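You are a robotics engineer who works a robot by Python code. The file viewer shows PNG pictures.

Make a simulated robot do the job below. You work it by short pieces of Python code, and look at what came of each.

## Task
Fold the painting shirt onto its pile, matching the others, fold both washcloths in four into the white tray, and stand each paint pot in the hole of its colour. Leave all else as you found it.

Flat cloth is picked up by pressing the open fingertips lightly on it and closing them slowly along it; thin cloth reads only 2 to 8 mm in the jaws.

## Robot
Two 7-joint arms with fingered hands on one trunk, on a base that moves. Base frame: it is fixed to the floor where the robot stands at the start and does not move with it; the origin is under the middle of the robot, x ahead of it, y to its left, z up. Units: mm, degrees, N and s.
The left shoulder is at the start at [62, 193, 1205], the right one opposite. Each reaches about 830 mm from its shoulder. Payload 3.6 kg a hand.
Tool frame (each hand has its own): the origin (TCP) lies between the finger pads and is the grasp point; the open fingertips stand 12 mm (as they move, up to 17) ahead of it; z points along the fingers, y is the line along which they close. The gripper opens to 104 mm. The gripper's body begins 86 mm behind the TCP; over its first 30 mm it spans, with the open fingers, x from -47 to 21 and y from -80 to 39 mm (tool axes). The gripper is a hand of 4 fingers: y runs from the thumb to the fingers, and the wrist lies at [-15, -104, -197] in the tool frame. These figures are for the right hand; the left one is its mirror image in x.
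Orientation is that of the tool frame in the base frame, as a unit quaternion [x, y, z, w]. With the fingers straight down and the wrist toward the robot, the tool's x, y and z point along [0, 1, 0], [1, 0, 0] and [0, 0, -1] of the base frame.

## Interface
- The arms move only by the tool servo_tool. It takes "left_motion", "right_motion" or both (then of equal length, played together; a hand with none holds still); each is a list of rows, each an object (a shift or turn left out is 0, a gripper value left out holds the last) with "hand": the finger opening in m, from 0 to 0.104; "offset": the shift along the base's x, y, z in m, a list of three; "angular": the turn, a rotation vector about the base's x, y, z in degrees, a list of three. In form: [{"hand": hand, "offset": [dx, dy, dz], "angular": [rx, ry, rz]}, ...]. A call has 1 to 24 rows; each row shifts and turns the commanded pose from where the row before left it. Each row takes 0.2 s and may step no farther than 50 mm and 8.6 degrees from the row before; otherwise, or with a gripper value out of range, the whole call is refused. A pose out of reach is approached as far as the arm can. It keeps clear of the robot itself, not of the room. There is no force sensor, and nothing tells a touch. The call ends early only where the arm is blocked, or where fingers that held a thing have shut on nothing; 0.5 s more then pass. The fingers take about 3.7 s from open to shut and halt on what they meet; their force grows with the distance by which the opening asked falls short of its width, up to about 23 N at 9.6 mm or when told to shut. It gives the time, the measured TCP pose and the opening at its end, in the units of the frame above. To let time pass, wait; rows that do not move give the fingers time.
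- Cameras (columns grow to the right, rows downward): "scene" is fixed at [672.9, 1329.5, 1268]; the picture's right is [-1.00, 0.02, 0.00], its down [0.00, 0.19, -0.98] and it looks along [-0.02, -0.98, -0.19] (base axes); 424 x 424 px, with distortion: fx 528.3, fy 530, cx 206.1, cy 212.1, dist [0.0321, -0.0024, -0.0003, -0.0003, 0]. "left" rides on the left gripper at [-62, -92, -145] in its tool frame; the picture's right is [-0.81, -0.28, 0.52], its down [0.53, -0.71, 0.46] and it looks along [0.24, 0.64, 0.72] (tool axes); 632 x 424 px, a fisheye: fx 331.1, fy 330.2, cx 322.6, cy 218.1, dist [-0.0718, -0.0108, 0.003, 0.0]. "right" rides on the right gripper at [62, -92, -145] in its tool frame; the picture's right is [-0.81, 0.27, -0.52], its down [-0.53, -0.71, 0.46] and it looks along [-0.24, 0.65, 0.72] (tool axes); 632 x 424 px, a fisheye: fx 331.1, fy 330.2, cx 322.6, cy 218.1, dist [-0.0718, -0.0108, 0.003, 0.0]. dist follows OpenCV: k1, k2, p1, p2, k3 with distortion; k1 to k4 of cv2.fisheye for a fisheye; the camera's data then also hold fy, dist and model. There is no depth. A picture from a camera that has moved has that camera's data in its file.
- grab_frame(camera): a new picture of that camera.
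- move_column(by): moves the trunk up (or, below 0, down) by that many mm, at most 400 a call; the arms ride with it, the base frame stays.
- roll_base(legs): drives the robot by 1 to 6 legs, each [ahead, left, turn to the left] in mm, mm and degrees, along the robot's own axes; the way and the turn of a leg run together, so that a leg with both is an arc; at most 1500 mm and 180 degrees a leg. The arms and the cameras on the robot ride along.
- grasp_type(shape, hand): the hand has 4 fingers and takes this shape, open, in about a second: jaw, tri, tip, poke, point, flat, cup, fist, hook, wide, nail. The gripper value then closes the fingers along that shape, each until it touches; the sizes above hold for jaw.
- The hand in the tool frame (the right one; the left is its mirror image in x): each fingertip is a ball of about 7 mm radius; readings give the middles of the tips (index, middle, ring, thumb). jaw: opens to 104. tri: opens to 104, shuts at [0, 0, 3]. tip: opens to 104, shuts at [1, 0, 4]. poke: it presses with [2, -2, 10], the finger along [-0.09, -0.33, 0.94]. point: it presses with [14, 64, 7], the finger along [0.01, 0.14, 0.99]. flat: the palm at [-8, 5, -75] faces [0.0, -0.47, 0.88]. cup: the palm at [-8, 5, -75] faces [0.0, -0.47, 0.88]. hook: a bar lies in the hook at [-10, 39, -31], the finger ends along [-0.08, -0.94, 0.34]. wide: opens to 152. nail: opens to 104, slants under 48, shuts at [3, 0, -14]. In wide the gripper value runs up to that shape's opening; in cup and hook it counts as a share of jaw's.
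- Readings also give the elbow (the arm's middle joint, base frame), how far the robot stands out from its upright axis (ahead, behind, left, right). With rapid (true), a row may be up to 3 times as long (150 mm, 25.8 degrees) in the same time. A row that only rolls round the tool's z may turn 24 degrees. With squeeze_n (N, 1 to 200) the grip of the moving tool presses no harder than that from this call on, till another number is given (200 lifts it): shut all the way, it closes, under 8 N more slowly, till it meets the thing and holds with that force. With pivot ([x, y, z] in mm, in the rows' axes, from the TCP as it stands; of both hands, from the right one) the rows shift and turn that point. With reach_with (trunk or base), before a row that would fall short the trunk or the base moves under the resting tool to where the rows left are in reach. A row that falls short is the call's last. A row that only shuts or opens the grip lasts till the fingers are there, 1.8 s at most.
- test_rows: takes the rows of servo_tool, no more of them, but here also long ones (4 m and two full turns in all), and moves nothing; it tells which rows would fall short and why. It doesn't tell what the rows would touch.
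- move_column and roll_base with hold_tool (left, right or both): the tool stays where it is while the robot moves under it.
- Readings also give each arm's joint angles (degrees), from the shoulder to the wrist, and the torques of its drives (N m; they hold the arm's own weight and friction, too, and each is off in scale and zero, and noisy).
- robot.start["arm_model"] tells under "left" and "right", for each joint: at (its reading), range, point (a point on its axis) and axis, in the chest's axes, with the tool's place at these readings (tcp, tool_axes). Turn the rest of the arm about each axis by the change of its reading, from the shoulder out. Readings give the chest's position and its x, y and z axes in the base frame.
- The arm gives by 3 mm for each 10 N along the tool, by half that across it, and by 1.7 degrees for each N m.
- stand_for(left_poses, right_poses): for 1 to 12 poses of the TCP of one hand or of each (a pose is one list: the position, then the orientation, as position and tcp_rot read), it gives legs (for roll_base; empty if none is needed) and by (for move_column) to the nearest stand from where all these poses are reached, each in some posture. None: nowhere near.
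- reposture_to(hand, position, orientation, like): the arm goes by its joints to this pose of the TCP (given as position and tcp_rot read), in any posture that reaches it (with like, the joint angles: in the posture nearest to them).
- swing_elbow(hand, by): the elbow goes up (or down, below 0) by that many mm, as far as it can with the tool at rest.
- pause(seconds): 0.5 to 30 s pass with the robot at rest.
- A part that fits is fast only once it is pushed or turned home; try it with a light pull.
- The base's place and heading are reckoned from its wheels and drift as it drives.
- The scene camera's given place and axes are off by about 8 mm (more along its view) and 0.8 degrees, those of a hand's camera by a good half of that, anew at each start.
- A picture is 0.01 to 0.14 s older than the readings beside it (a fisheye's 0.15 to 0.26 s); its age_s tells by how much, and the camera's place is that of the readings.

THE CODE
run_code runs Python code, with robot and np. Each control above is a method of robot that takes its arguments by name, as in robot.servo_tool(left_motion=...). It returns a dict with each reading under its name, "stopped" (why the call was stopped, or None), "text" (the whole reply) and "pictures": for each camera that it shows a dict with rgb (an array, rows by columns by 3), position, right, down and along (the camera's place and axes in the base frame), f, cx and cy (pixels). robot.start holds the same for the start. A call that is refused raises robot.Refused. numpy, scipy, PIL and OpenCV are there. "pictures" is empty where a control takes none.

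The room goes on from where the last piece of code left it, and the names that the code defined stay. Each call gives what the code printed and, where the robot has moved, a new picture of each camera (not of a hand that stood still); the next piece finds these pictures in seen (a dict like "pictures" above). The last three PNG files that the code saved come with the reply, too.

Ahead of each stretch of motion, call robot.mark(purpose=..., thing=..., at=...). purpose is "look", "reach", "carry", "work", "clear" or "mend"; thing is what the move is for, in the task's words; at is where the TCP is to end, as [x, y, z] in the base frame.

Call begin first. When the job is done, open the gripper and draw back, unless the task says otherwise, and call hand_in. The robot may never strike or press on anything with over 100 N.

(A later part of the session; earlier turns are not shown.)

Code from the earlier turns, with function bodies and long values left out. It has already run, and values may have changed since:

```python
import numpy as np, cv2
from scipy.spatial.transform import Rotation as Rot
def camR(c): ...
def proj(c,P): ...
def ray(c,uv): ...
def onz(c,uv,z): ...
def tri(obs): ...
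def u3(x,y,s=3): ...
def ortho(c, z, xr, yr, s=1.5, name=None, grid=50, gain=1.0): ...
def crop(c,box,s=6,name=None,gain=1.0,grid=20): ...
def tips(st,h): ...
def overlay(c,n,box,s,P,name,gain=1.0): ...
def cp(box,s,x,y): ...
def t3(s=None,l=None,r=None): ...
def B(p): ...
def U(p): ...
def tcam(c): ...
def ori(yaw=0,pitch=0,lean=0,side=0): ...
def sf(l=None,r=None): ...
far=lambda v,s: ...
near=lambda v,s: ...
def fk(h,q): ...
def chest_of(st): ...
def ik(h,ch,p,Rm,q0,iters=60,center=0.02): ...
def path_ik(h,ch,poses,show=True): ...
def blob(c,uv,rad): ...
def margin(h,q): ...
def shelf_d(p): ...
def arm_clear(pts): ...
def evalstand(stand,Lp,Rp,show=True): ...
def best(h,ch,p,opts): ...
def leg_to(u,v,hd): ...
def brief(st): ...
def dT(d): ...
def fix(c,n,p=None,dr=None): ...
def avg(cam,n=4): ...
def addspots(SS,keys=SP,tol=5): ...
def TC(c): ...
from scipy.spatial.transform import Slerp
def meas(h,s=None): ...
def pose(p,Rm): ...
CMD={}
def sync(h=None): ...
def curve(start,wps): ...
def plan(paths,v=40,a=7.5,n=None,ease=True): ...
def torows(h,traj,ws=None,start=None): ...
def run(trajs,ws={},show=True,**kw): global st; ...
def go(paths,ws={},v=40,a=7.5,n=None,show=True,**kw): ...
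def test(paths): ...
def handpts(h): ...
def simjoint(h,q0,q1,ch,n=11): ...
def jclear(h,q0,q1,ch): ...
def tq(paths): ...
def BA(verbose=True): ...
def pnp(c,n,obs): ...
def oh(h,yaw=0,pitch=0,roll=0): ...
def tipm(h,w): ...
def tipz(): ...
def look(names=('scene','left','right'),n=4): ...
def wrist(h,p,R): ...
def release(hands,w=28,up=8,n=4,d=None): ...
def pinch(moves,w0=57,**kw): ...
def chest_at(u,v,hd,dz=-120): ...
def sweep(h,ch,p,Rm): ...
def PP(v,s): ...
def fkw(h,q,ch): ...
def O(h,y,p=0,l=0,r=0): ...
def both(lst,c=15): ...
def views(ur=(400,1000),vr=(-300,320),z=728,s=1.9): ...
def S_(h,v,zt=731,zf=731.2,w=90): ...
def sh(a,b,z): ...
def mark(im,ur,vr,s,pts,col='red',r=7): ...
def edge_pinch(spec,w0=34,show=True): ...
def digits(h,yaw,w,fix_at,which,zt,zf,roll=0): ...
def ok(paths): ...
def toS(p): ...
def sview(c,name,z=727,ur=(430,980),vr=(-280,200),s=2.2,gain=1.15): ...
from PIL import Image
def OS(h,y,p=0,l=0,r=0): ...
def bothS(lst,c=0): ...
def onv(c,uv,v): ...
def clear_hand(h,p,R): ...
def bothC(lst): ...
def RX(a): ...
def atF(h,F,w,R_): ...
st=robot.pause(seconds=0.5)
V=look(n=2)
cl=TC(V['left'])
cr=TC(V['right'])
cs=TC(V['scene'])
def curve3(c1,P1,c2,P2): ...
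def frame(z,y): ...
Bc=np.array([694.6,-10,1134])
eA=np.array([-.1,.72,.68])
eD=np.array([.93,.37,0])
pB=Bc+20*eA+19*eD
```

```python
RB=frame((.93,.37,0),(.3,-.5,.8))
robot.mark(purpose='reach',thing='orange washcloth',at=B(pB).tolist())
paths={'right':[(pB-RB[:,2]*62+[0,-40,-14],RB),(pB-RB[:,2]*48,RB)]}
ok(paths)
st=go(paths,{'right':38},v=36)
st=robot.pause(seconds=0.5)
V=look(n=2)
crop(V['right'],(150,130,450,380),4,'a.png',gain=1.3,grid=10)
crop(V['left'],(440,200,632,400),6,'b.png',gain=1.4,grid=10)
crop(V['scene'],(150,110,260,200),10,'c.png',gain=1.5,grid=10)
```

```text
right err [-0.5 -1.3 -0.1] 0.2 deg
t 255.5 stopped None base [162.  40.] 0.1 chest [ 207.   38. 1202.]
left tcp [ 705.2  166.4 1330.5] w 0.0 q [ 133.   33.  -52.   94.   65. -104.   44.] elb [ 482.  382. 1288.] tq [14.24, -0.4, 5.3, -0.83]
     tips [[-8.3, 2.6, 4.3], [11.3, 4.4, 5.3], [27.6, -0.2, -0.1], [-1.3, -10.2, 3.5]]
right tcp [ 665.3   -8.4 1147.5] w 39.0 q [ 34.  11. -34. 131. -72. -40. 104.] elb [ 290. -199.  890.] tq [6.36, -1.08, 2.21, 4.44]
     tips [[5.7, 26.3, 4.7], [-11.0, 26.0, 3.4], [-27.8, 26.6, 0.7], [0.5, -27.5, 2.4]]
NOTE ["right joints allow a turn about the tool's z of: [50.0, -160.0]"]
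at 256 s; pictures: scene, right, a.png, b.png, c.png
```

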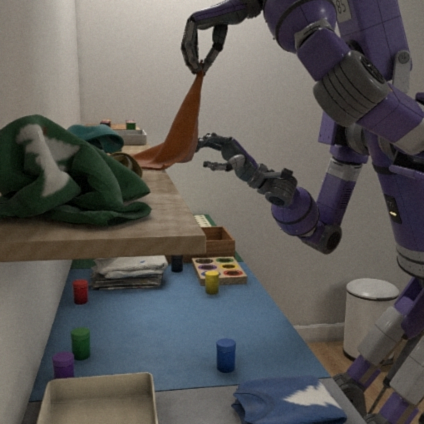

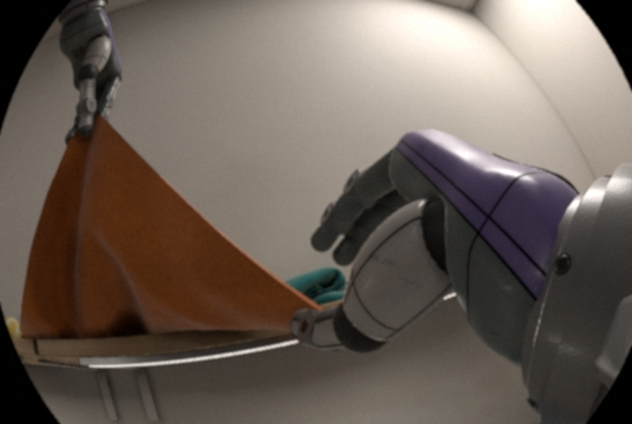

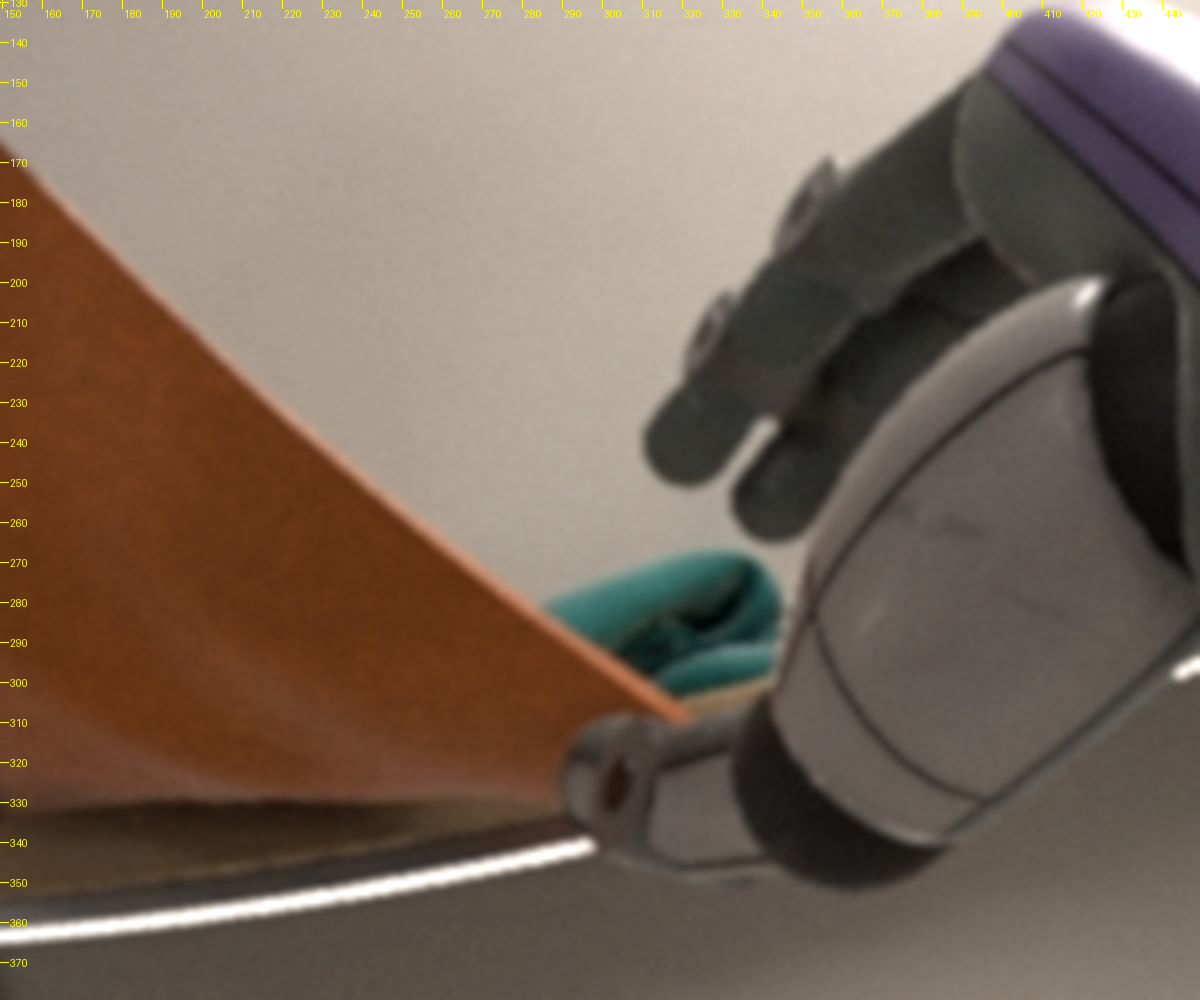

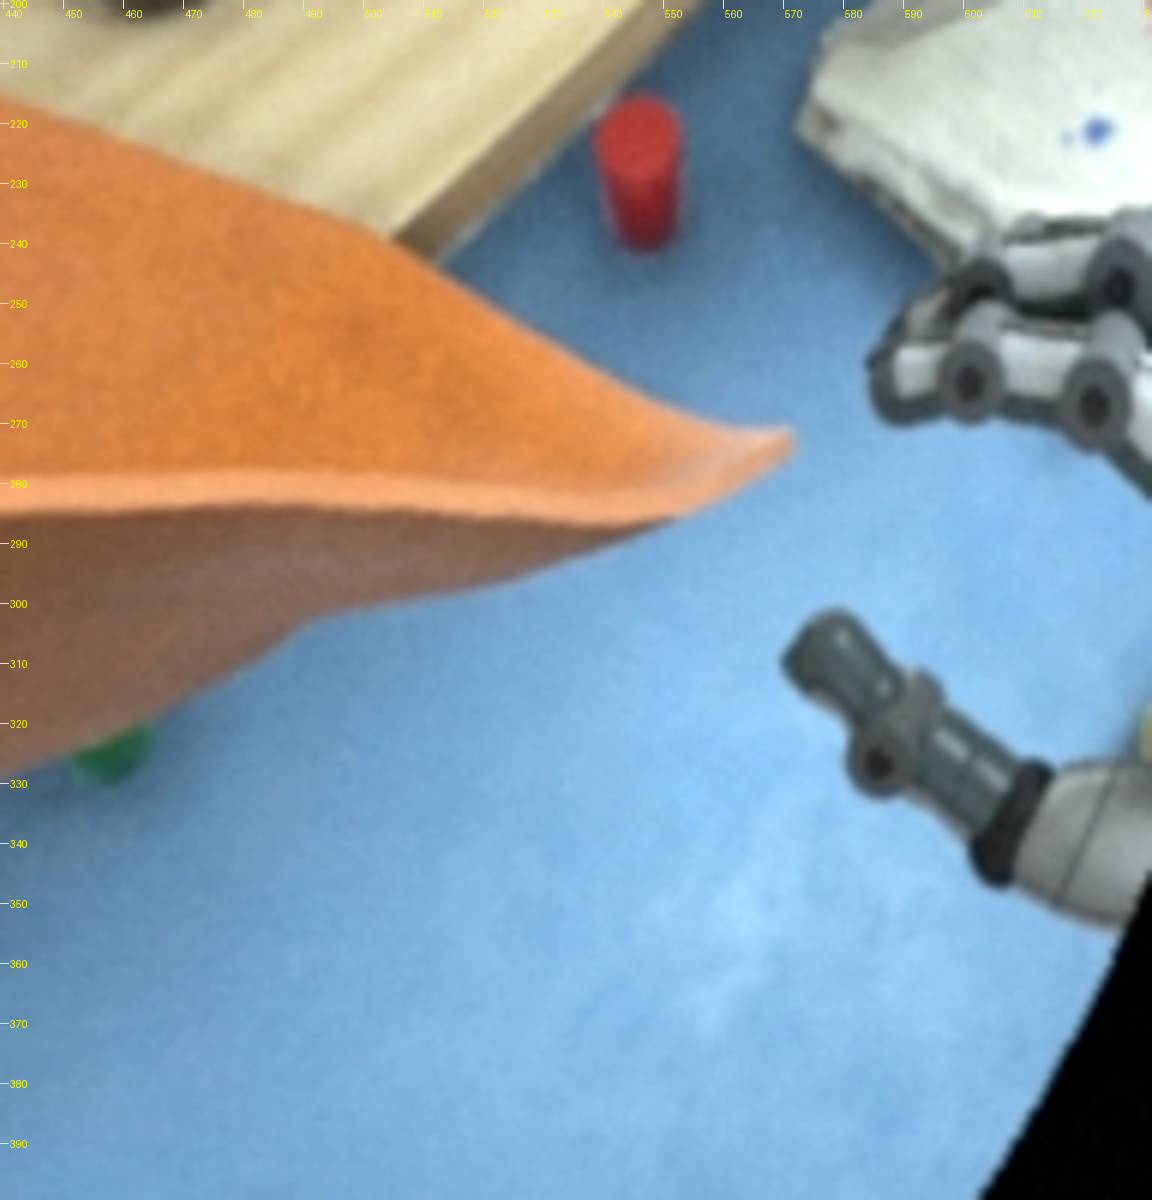

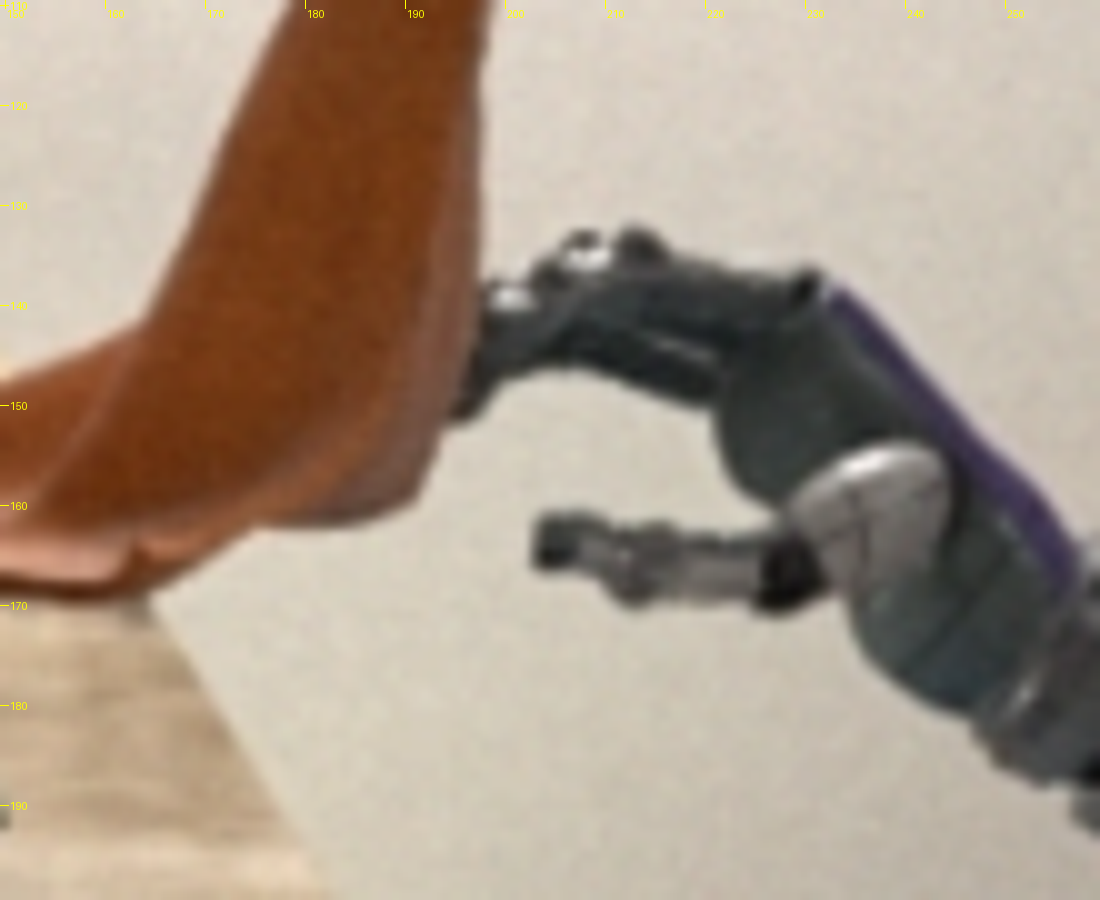

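```python
cl=TC(V['left']); cr=TC(V['right']); cs=TC(V['scene'])
E=curve3(cr,[(322,308.5),(300,293),(280,277),(260,261),(220,227)],cl,[(572,273),(566,277),(560,280),(550,283),(540,284),(520,283),(480,281),(440,282)])
print(np.round(E,1)); print(np.round((E-pB)@RB,1))
print('B',np.round((Bc-pB)@RB,1))
ED=np.array([[709,-2,1131],[736,7,1133.]]); print(np.round((ED-pB)@RB,1))
```

```text
[[ 693.9  -10.1 1136. ]
 [ 690.8    0.7 1148.3]
 [ 688.1   10.7 1160.1]
 [ 686.3   20.8 1172. ]
 [ 684.8   42.  1198.2]]
[[-18.1  -1.3 -23.2]
 [ -1.8   2.2 -22.1]
 [ 13.4   5.8 -20.8]
 [ 28.5   9.5 -18.8]
 [ 60.3  19.  -12.4]]
B [-19.4  -2.8 -22.5]
[[-19.4  -6.5  -6.1]
 [-19.6  -3.9  22.3]]
at 256 s; pictures: none, as the robot has not moved
```

```python
p0=CMD['right'][0]; p1=pB-RB[:,2]*3
tr={'right':[(p0+(p1-p0)*f,RB) for f in (.3,.65,.9,1,1,1,1,1)]}
st=run(tr,{'right':[38,36,30,24,17,11,0,0]})
V=look(n=1)
crop(V['right'],(200,180,420,380),5,'a.png',gain=1.5,grid=10)
```

```text
right err [-0.1 -1.5  0.1] 0.2 deg
t 259.9 stopped None base [162.  39.] 0.1 chest [ 207.   38. 1201.]
left tcp [ 705.2  166.4 1330.5] w 0.0 q [ 133.   33.  -52.   94.   65. -104.   44.] elb [ 482.  382. 1288.] tq [14.06, -0.53, 5.31, -0.81]
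     tips [[-8.3, 2.6, 4.3], [11.3, 4.4, 5.3], [27.6, -0.2, -0.1], [-1.3, -10.2, 3.5]]
right tcp [ 707.5    8.1 1147.7] w 0.0 q [ 43.  12. -38. 122. -72. -43. 109.] elb [ 337. -200.  903.] tq [8.63, -1.75, 2.72, 4.14]
     tips [[6.5, 4.5, 4.9], [-10.1, 3.8, 4.6], [-28.5, 0.6, -0.3], [0.6, -9.4, 5.1]]
NOTE ["right joints allow a turn about the tool's z of: [60.0, -170.0]"]
at 260 s; pictures: scene, right, a.png
```

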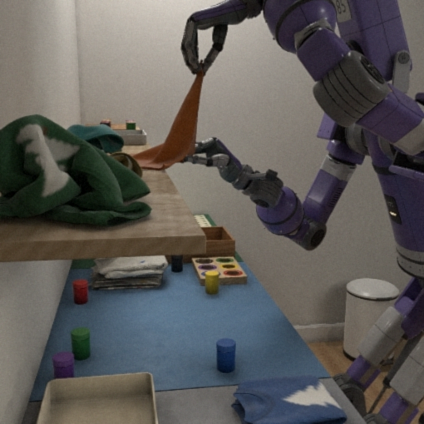

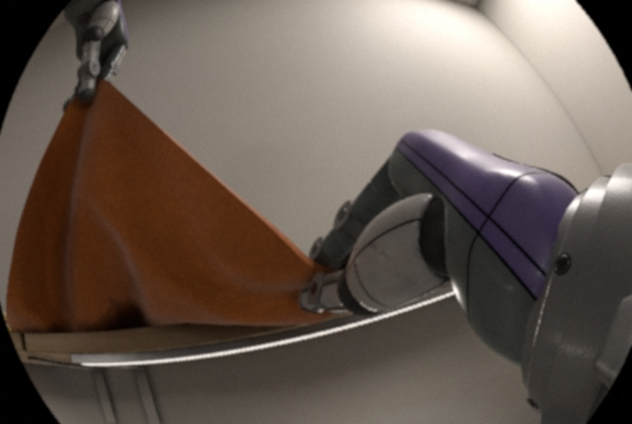

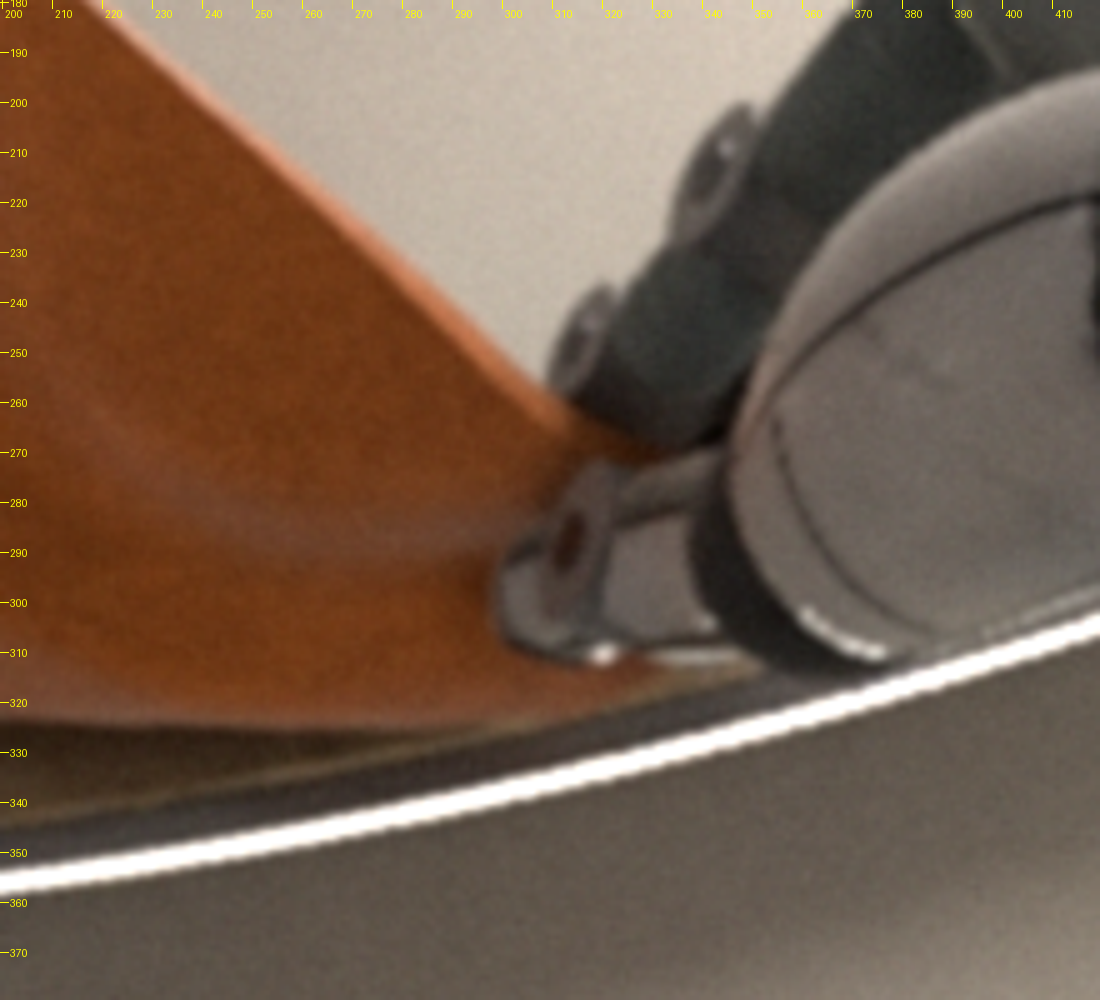

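```python
HP=np.array([[x,y,z] for x in (-47,24) for y,z in ((-20,11),(25,11),(45,-40),(45,-90),(39,-116),(-80,-116))]+[[62,-92,-145],[80,-105,-160]],float)
def clear_closed(h,p,R):
    hp=HP*np.array([1 if h=='right' else -1,1,1]); return min(shelf_d(x) for x in np.array(p)+hp@R.T)
def slerp(Ra,Rb,f): return Slerp([0,1],Rot.from_matrix([Ra,Rb]))(f).as_matrix()
def OT(h,y,p,tilt=0):  # tilt: fingers point inward
    return RX(tilt if h=='right' else -tilt)@O(h,y,p)
Rl=OT('right',4,28,0)
p_off={'left':[((690,185,1335),OT('left',5,17,4)),((660,190,1335),OT('left',4,22,8)),((635,175,1330),OT('left',4,26,10))],
       'right':[((690,-22,1220),slerp(RB,Rl,.4)),((662,-44,1295),slerp(RB,Rl,.78)),((635,-65,1330),Rl)]}
p_dn={'left':[((672,155,1200),OT('left',4,18,10)),((705,142,1060),OT('left',4,16,10)),((728,140,1000),OT('left',4,18,10))],
      'right':[((672,-85,1200),OT('right',4,18,0)),((705,-98,1060),OT('right',4,16,0)),((728,-100,1000),OT('right',4,18,0))]}
allp={h:p_off[h]+p_dn[h] for h in p_off}
print(tq(allp))
tr=plan(allp,v=40)
print([round(np.linalg.norm(a[0]-b[0])) for a,b in zip(tr['left'],tr['right'])])
for h in tr: print([round(clear_closed(h,*x)) for x in tr[h]])
```

```text
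['every row is in reach']
[240, 239, 238, 237, 235, 234, 235, 239, 239, 240, 241, 240, 240, 240, 240, 240, 240, 240, 240]
[182, 185, 187, 189, 191, 193, 197, 202, 208, 206, 177, 134, 95, 73, 65, 51, 49, 48, 49]
[47, 56, 70, 89, 107, 130, 154, 179, 207, 214, 186, 140, 99, 74, 64, 51, 46, 44, 47]
at 260 s; pictures: scene
```

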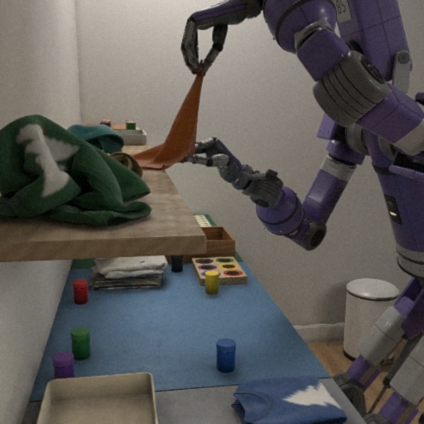

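```python
robot.mark(purpose='carry',thing='orange washcloth',at=B((728,140,1000)).tolist())
st=go(p_off,v=32)
```

```text
left err [ 0.2 -0.6  0.2] 0.1 deg
right err [-0.5 -2.4 -0. ] 0.2 deg
t 262.7 stopped None base [162.  39.] 0.1 chest [ 207.   38. 1201.]
left tcp [ 635.3  173.6 1330.2] w 0.0 q [ 127.   44.  -43.  120.   65. -103.   64.] elb [ 454.  435. 1258.] tq [11.79, -1.02, 4.64, -2.49]
     tips [[-8.3, 2.6, 4.3], [11.3, 4.4, 5.3], [27.6, -0.2, -0.1], [-1.3, -10.2, 3.5]]
right tcp [ 634.7  -68.2 1330. ] w 0.0 q [ 125.   32.  -40.  120.   54. -115.   56.] elb [ 493. -303. 1257.] tq [10.76, -1.09, 5.36, -1.94]
     tips [[6.0, 2.8, 3.2], [-9.1, 3.4, 5.0], [-28.5, 0.6, -0.3], [0.6, -9.4, 5.1]]
NOTE ["left joints allow a turn about the tool's z of: [180.0, -80.0]", "right joints allow a turn about the tool's z of: [70.0, -170.0]"]
at 263 s; pictures: scene, right, left
```

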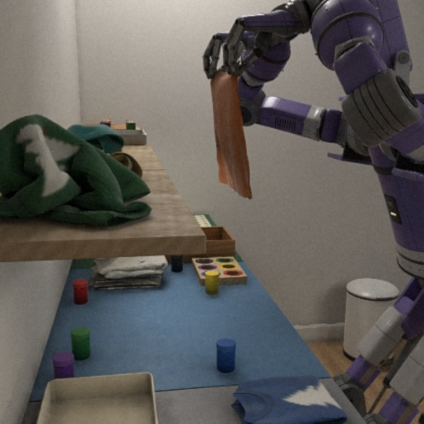

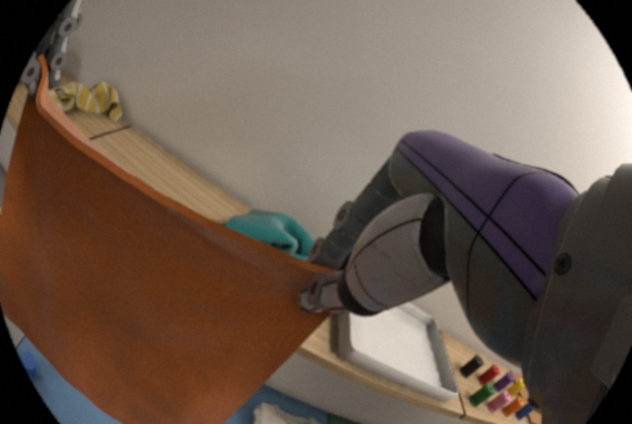

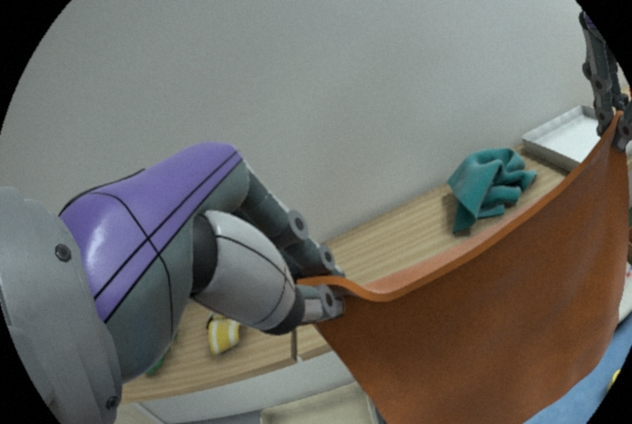

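```python
V7=look(('left','right'),n=2)
p_dn={'left':[((672,155,1200),OT('left',4,18,14)),((705,142,1070),OT('left',4,15,16)),((728,140,1008),OT('left',4,15,16))],
      'right':[((672,-85,1200),OT('right',4,18,0)),((705,-99,1070),OT('right',4,15,0)),((728,-101,1008),OT('right',4,15,0))]}
ok(p_dn)
st=go(p_dn,v=38)
st=robot.pause(seconds=0.5)
V=look(n=2)
crop(V['scene'],(120,180,280,380),6,'a.png',gain=1.5,grid=10)
```

```text
left err [ 0.2 -1.2  0.1] 0.3 deg
right err [ 0.  -2.2 -0.5] 0.2 deg
t 269.1 stopped None base [162.  40.] 0.1 chest [ 207.   38. 1202.]
left tcp [ 728.3  138.  1008.1] w 0.0 q [ 86.  48. -60. 119.  34. -68.  70.] elb [ 428.  447. 1090.] tq [12.73, 3.21, 7.11, 2.15]
     tips [[-8.3, 2.6, 4.3], [11.3, 4.4, 5.3], [27.6, -0.2, -0.1], [-1.3, -10.2, 3.5]]
right tcp [ 728.2 -103.9 1007.5] w 0.0 q [ 91.  49. -64. 119.  34. -77.  61.] elb [ 433. -374. 1110.] tq [11.55, 2.24, 7.98, 0.96]
     tips [[6.0, 2.8, 3.2], [-9.1, 3.4, 5.0], [-28.5, 0.6, -0.3], [0.6, -9.4, 5.1]]
NOTE ["left joints allow a turn about the tool's z of: [210.0, -110.0]", "right joints allow a turn about the tool's z of: [110.0, -210.0]"]
at 272 s; pictures: scene, right, left, a.png
```

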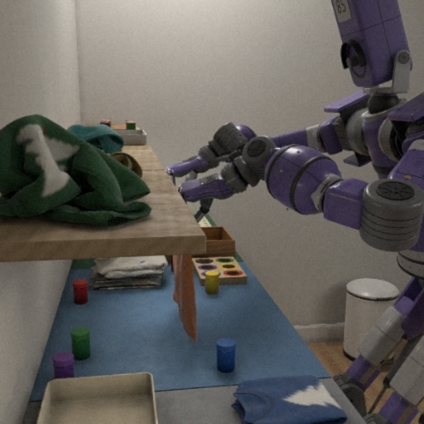

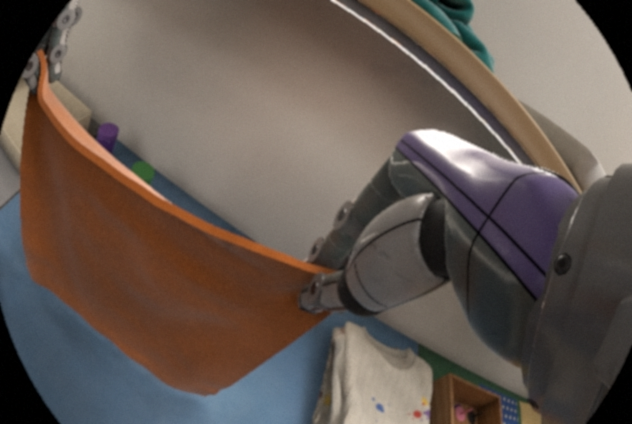

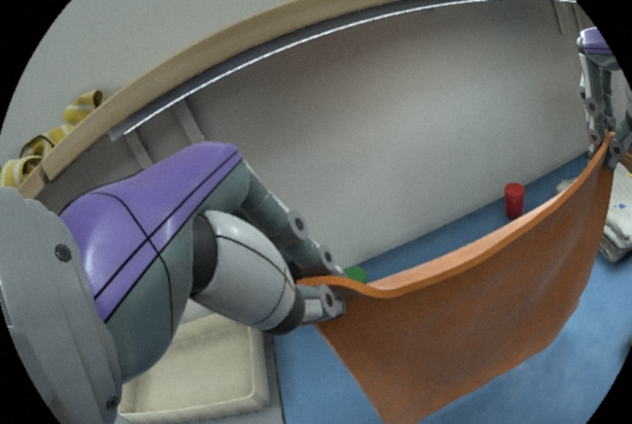

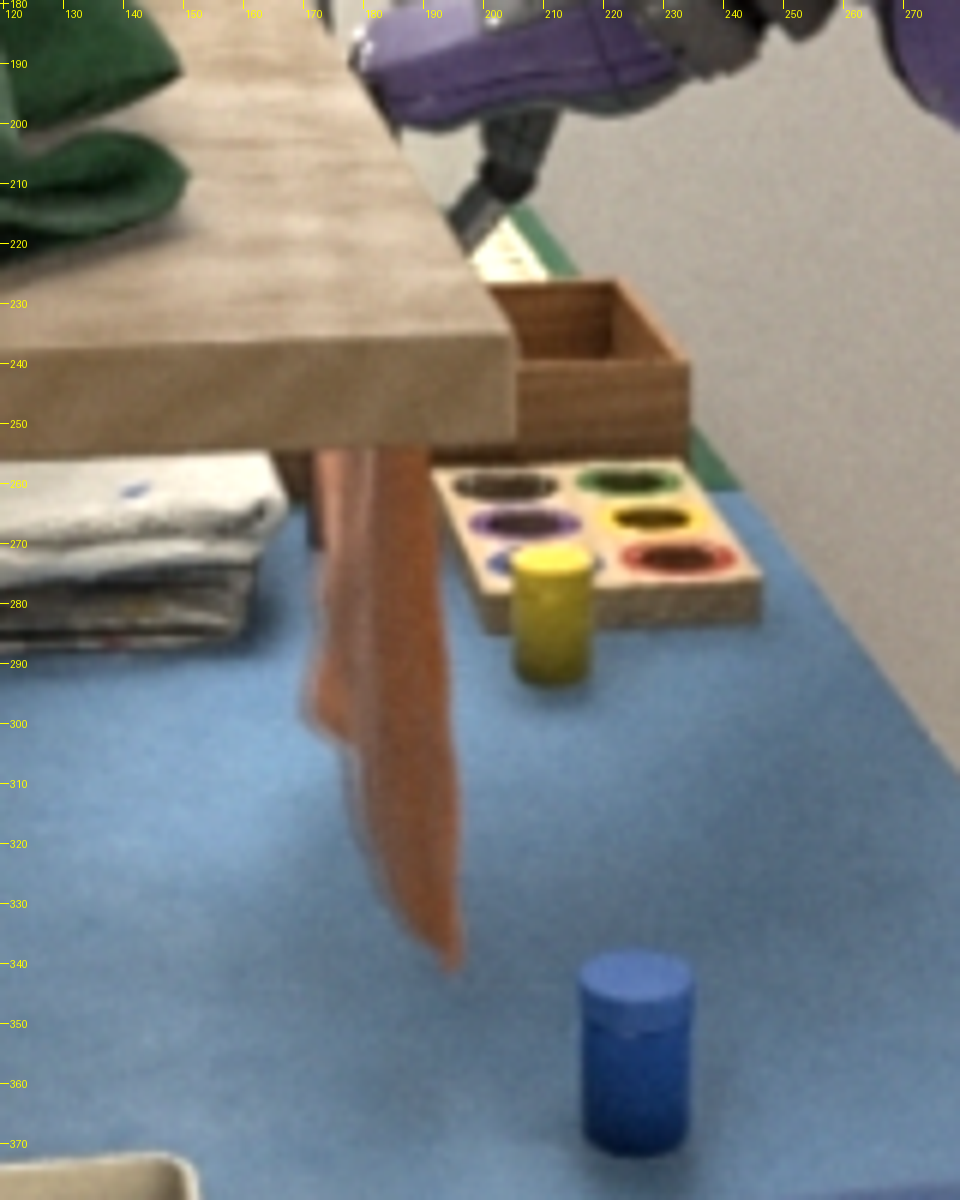

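```python
cs=TC(V['scene']); print(onv(cs,(195,341.5),153),onv(cs,(170,299),-123))
robot.mark(purpose='work',thing='orange washcloth',at=B((700,140,750)).tolist())
def drape(lst,c=20,hf=120.5,tl=16):
    return {'left':[((u,c+hf,z),OT('left',4,p,tl*k)) for u,z,p,k in lst],'right':[((u,c-hf,z),OT('right',4,p,0)) for u,z,p,k in lst]}
p1=drape([(708,975,15,1),(662,932,13,1),(615,885,9,1),(590,848,3,1),(603,816,-5,.9),(650,785,-11,.8),(688,762,-14,.7)])
ok(p1)
st=go(p1,v=26)
st=robot.pause(seconds=0.5)
V=look(n=2)
crop(V['scene'],(140,250,290,370),8,'a.png',gain=1.5,grid=10)
ortho(TC(V['left']),728,(520,820),(-180,220),2.6,'b.png',grid=20,gain=1.3); ortho(TC(V['right']),728,(520,820),(-180,220),2.6,'c.png',grid=20,gain=1.3)
```

```text
[707.7 153.  751.8] [ 738.3 -123.   745.9]
left err [ 0.5 -1.2  0.4] 0.2 deg
right err [-0.  -1.5 -0.4] 0.4 deg
t 275.4 stopped None base [162.  39.] 0.1 chest [ 207.   38. 1201.]
left tcp [688.6 138.5 762.4] w 0.0 q [ 77.  38. -73.  89.  48. -57.  52.] elb [ 434.  398. 1031.] tq [13.47, 3.28, 6.42, 3.1]
     tips [[-8.3, 2.6, 4.3], [11.3, 4.4, 5.3], [27.6, -0.2, -0.1], [-1.3, -10.2, 3.5]]
right tcp [ 688.2 -102.8  761.6] w 0.0 q [ 78.  38. -75.  90.  43. -66.  52.] elb [ 437. -325. 1037.] tq [12.16, 2.64, 7.27, 2.08]
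     tips [[6.0, 2.8, 3.2], [-9.1, 3.4, 5.0], [-28.5, 0.6, -0.3], [0.6, -9.4, 5.1]]
NOTE ["left joints allow a turn about the tool's z of: [90.0, -110.0]", "right joints allow a turn about the tool's z of: [110.0, -90.0]"]
at 276 s; pictures: scene, right, left, a.png, b.png, c.png
```

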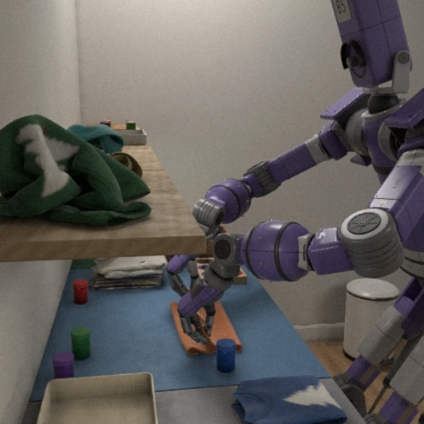

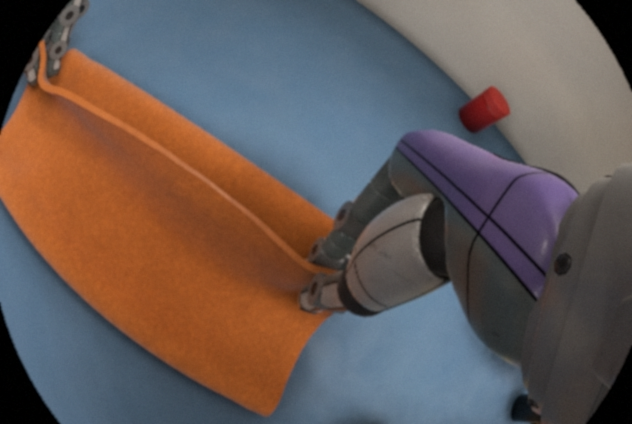

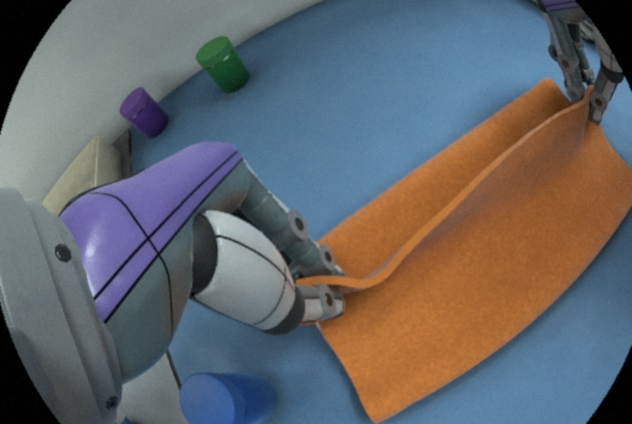

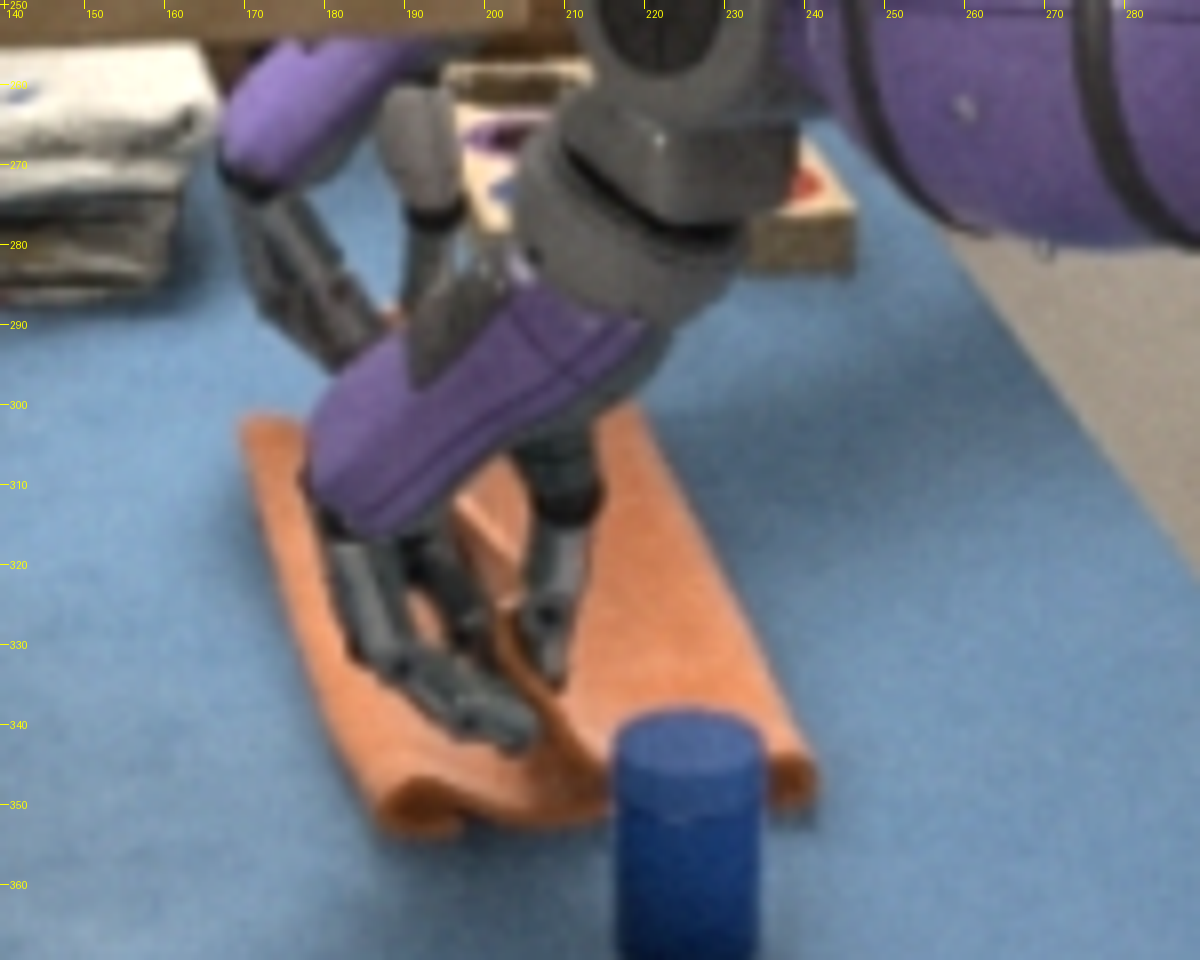

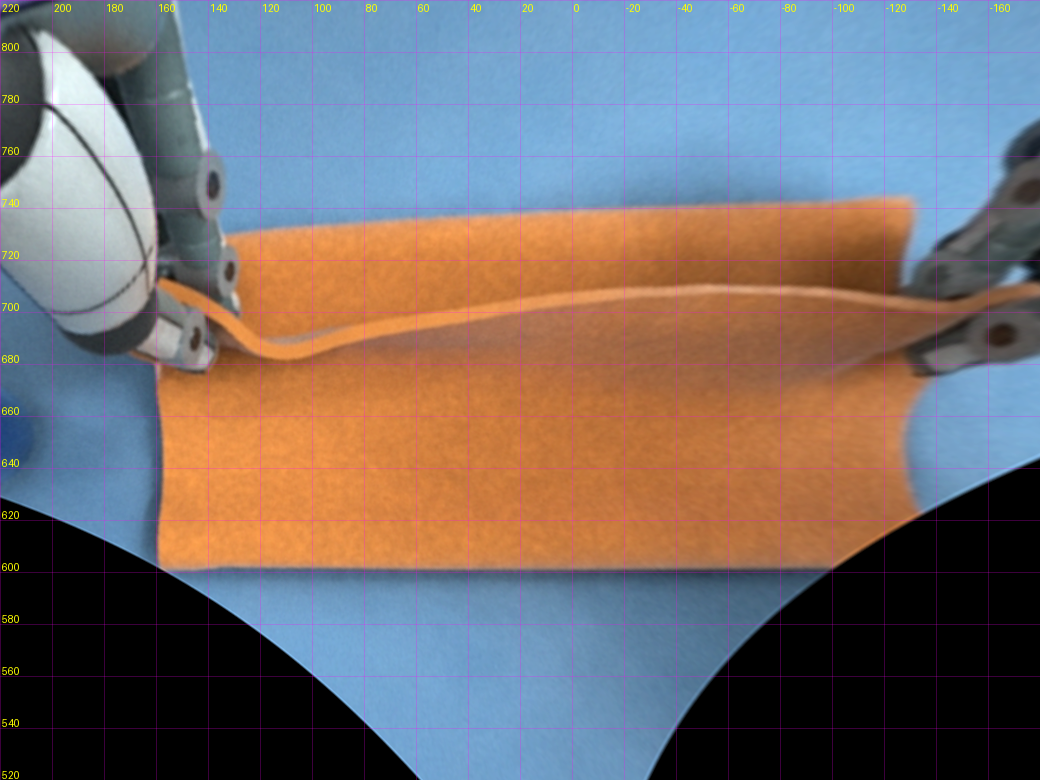

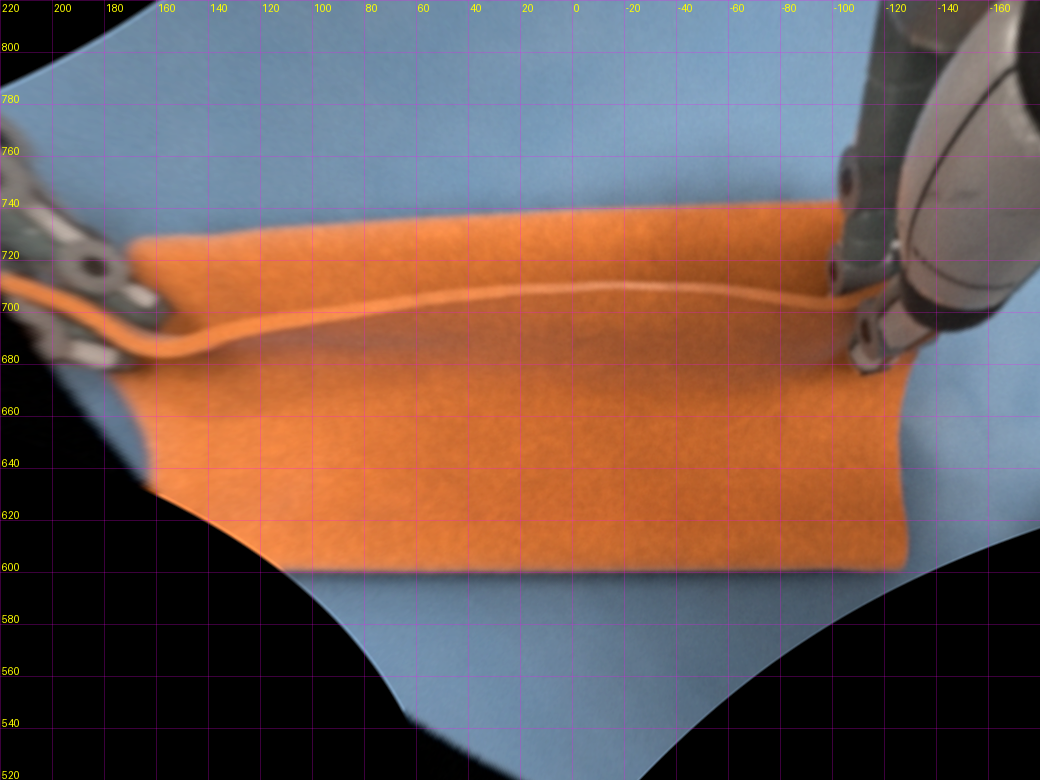

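```python
robot.mark(purpose='mend',thing='orange washcloth',at=B((572,140,850)).tolist())
p1=drape([(660,815,-7,.9),(680,900,2,1),(712,968,8,1),(700,978,8,1),(650,966,3,1),(612,926,-2,1),(586,882,-6,1),(572,850,-8,1)])
ok(p1)
st=go(p1,v=28)
st=robot.pause(seconds=0.5)
V=look(n=2)
crop(V['scene'],(140,250,290,370),8,'a.png',gain=1.5,grid=10)
```

```text
left err [-0.1 -0.5  0.4] 0.4 deg
right err [-0.  -1.8  0.9] 0.4 deg
t 280.5 stopped None base [162.  39.] 0.1 chest [ 207.   38. 1201.]
left tcp [572.  139.1 850.4] w 0.0 q [ 71.  56. -70. 130.  37. -65.  74.] elb [ 370.  475. 1060.] tq [9.83, 4.82, 5.92, 3.15]
     tips [[-8.3, 2.6, 4.3], [10.7, 2.9, 5.0], [27.6, -0.2, -0.1], [-1.3, -10.2, 3.5]]
right tcp [ 572.1 -103.2  850.9] w 0.0 q [ 76.  54. -73. 130.  35. -81.  70.] elb [ 386. -391. 1065.] tq [9.54, 3.63, 6.67, 2.24]
     tips [[6.0, 2.8, 3.2], [-9.1, 3.4, 5.0], [-28.5, 0.6, -0.3], [0.6, -9.4, 5.1]]
NOTE ["left joints allow a turn about the tool's z of: [40.0, -110.0]", "right joints allow a turn about the tool's z of: [100.0, -230.0]"]
at 281 s; pictures: scene, right, left, a.png
```

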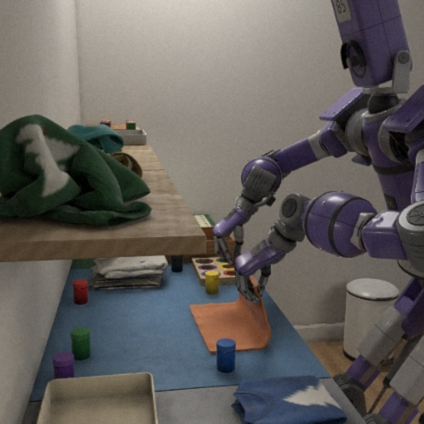

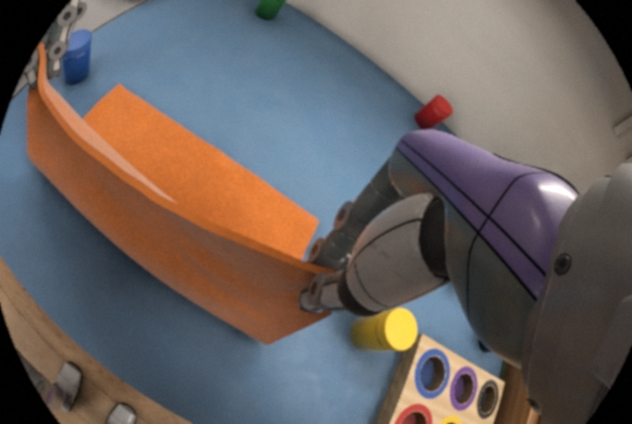

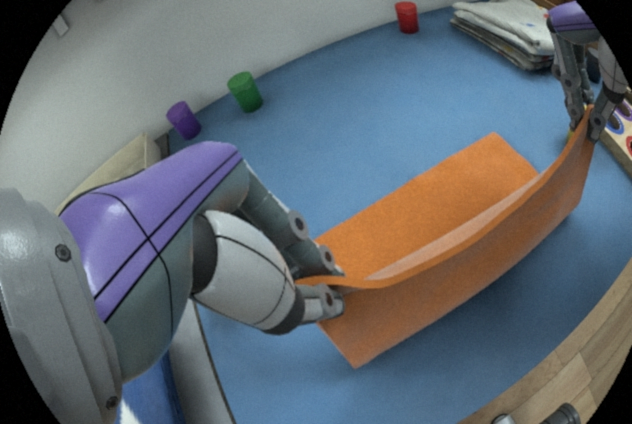

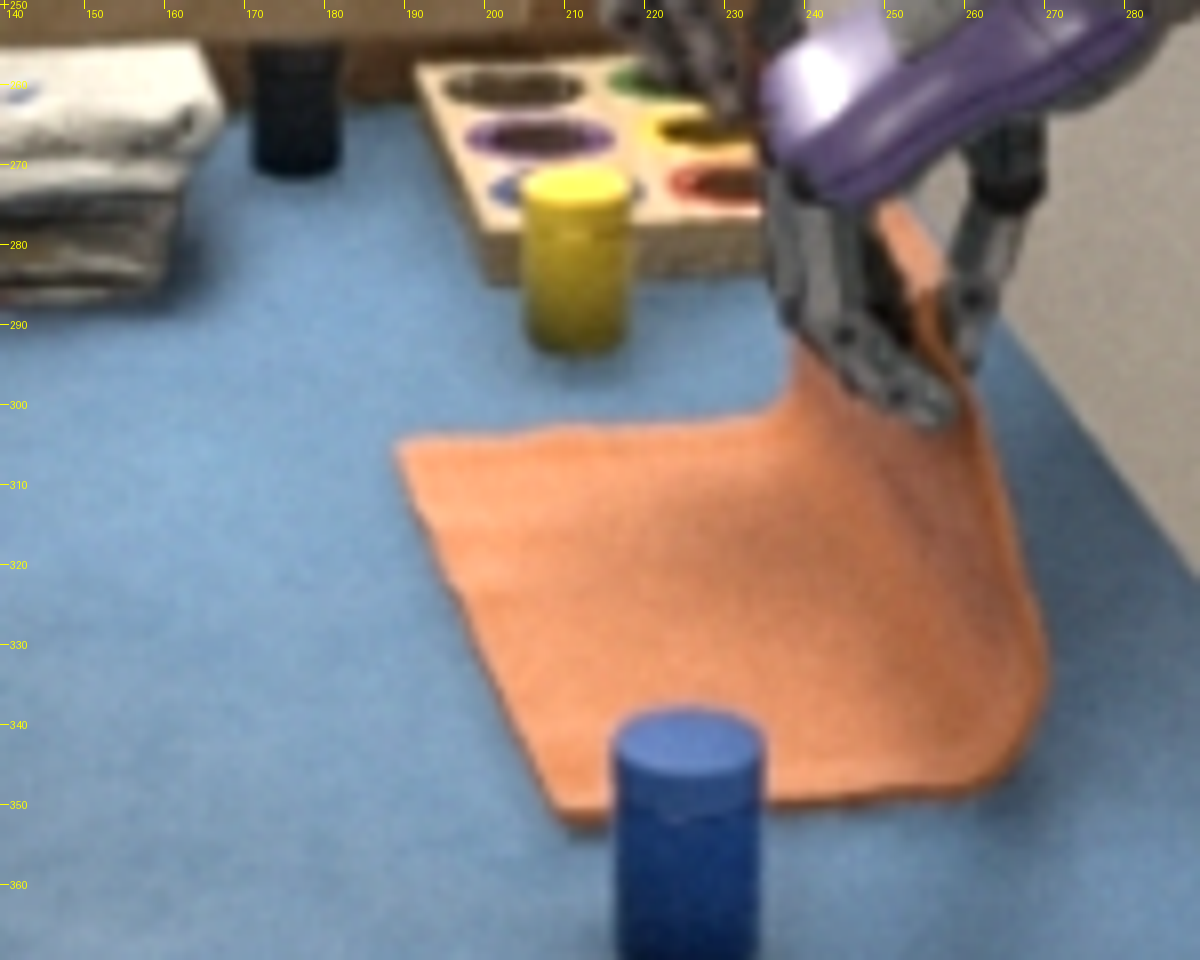

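```python
cl=TC(V['left']); cr=TC(V['right'])
cL=onz(cr,(120,84),726); cR=onz(cl,(494.5,131.5),726); cR2=onz(cr,(318.5,219),726); print(cL,cR,cR2)
uL=float(np.ravel(cL)[0]); uR=float(np.ravel(cR)[0])
c=(np.ravel(cL)[1]+np.ravel(cR)[1])/2; print(c)
p1=drape([(585,818,-10,1),(620,785,-13,.9),((uL+uR)/2-27,752,-16,.7)],c=c+2)
ok(p1)
st=go(p1,v=24)
st=robot.pause(seconds=0.5)
V=look(n=2)
crop(V['scene'],(140,250,290,370),8,'a.png',gain=1.5,grid=10)
ortho(TC(V['left']),728,(500,760),(-180,220),2.6,'b.png',grid=20,gain=1.3); ortho(TC(V['right']),728,(500,760),(-180,220),2.6,'c.png',grid=20,gain=1.3)
```

```text
[676.4 159.9 726. ] [ 686.1 -118.2  726. ] [ 688.1 -117.2  726. ]
20.876714249976665
left err [ 0.1 -0.8  0.4] 0.3 deg
right err [-0.3 -2.1  1.2] 0.3 deg
t 282.9 stopped None base [162.  40.] 0.1 chest [ 207.   38. 1202.]
left tcp [654.4 141.8 752.4] w 0.0 q [ 75.  40. -75.  95.  47. -58.  55.] elb [ 422.  412. 1030.] tq [12.67, 3.58, 6.15, 3.22]
     tips [[-8.3, 2.6, 4.3], [10.7, 2.9, 5.0], [27.6, -0.2, -0.1], [-1.5, -8.7, 4.0]]
right tcp [ 654.1 -100.5  753.2] w 0.0 q [ 76.  40. -76.  96.  41. -68.  56.] elb [ 426. -334. 1034.] tq [11.69, 1.99, 7.17, 1.64]
     tips [[6.0, 2.8, 3.2], [-9.1, 3.4, 5.0], [-28.5, 0.6, -0.3], [0.6, -9.4, 5.1]]
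NOTE ["left joints allow a turn about the tool's z of: [100.0, -120.0]", "right joints allow a turn about the tool's z of: [120.0, -110.0]"]
at 284 s; pictures: scene, right, left, a.png, b.png, c.png
```

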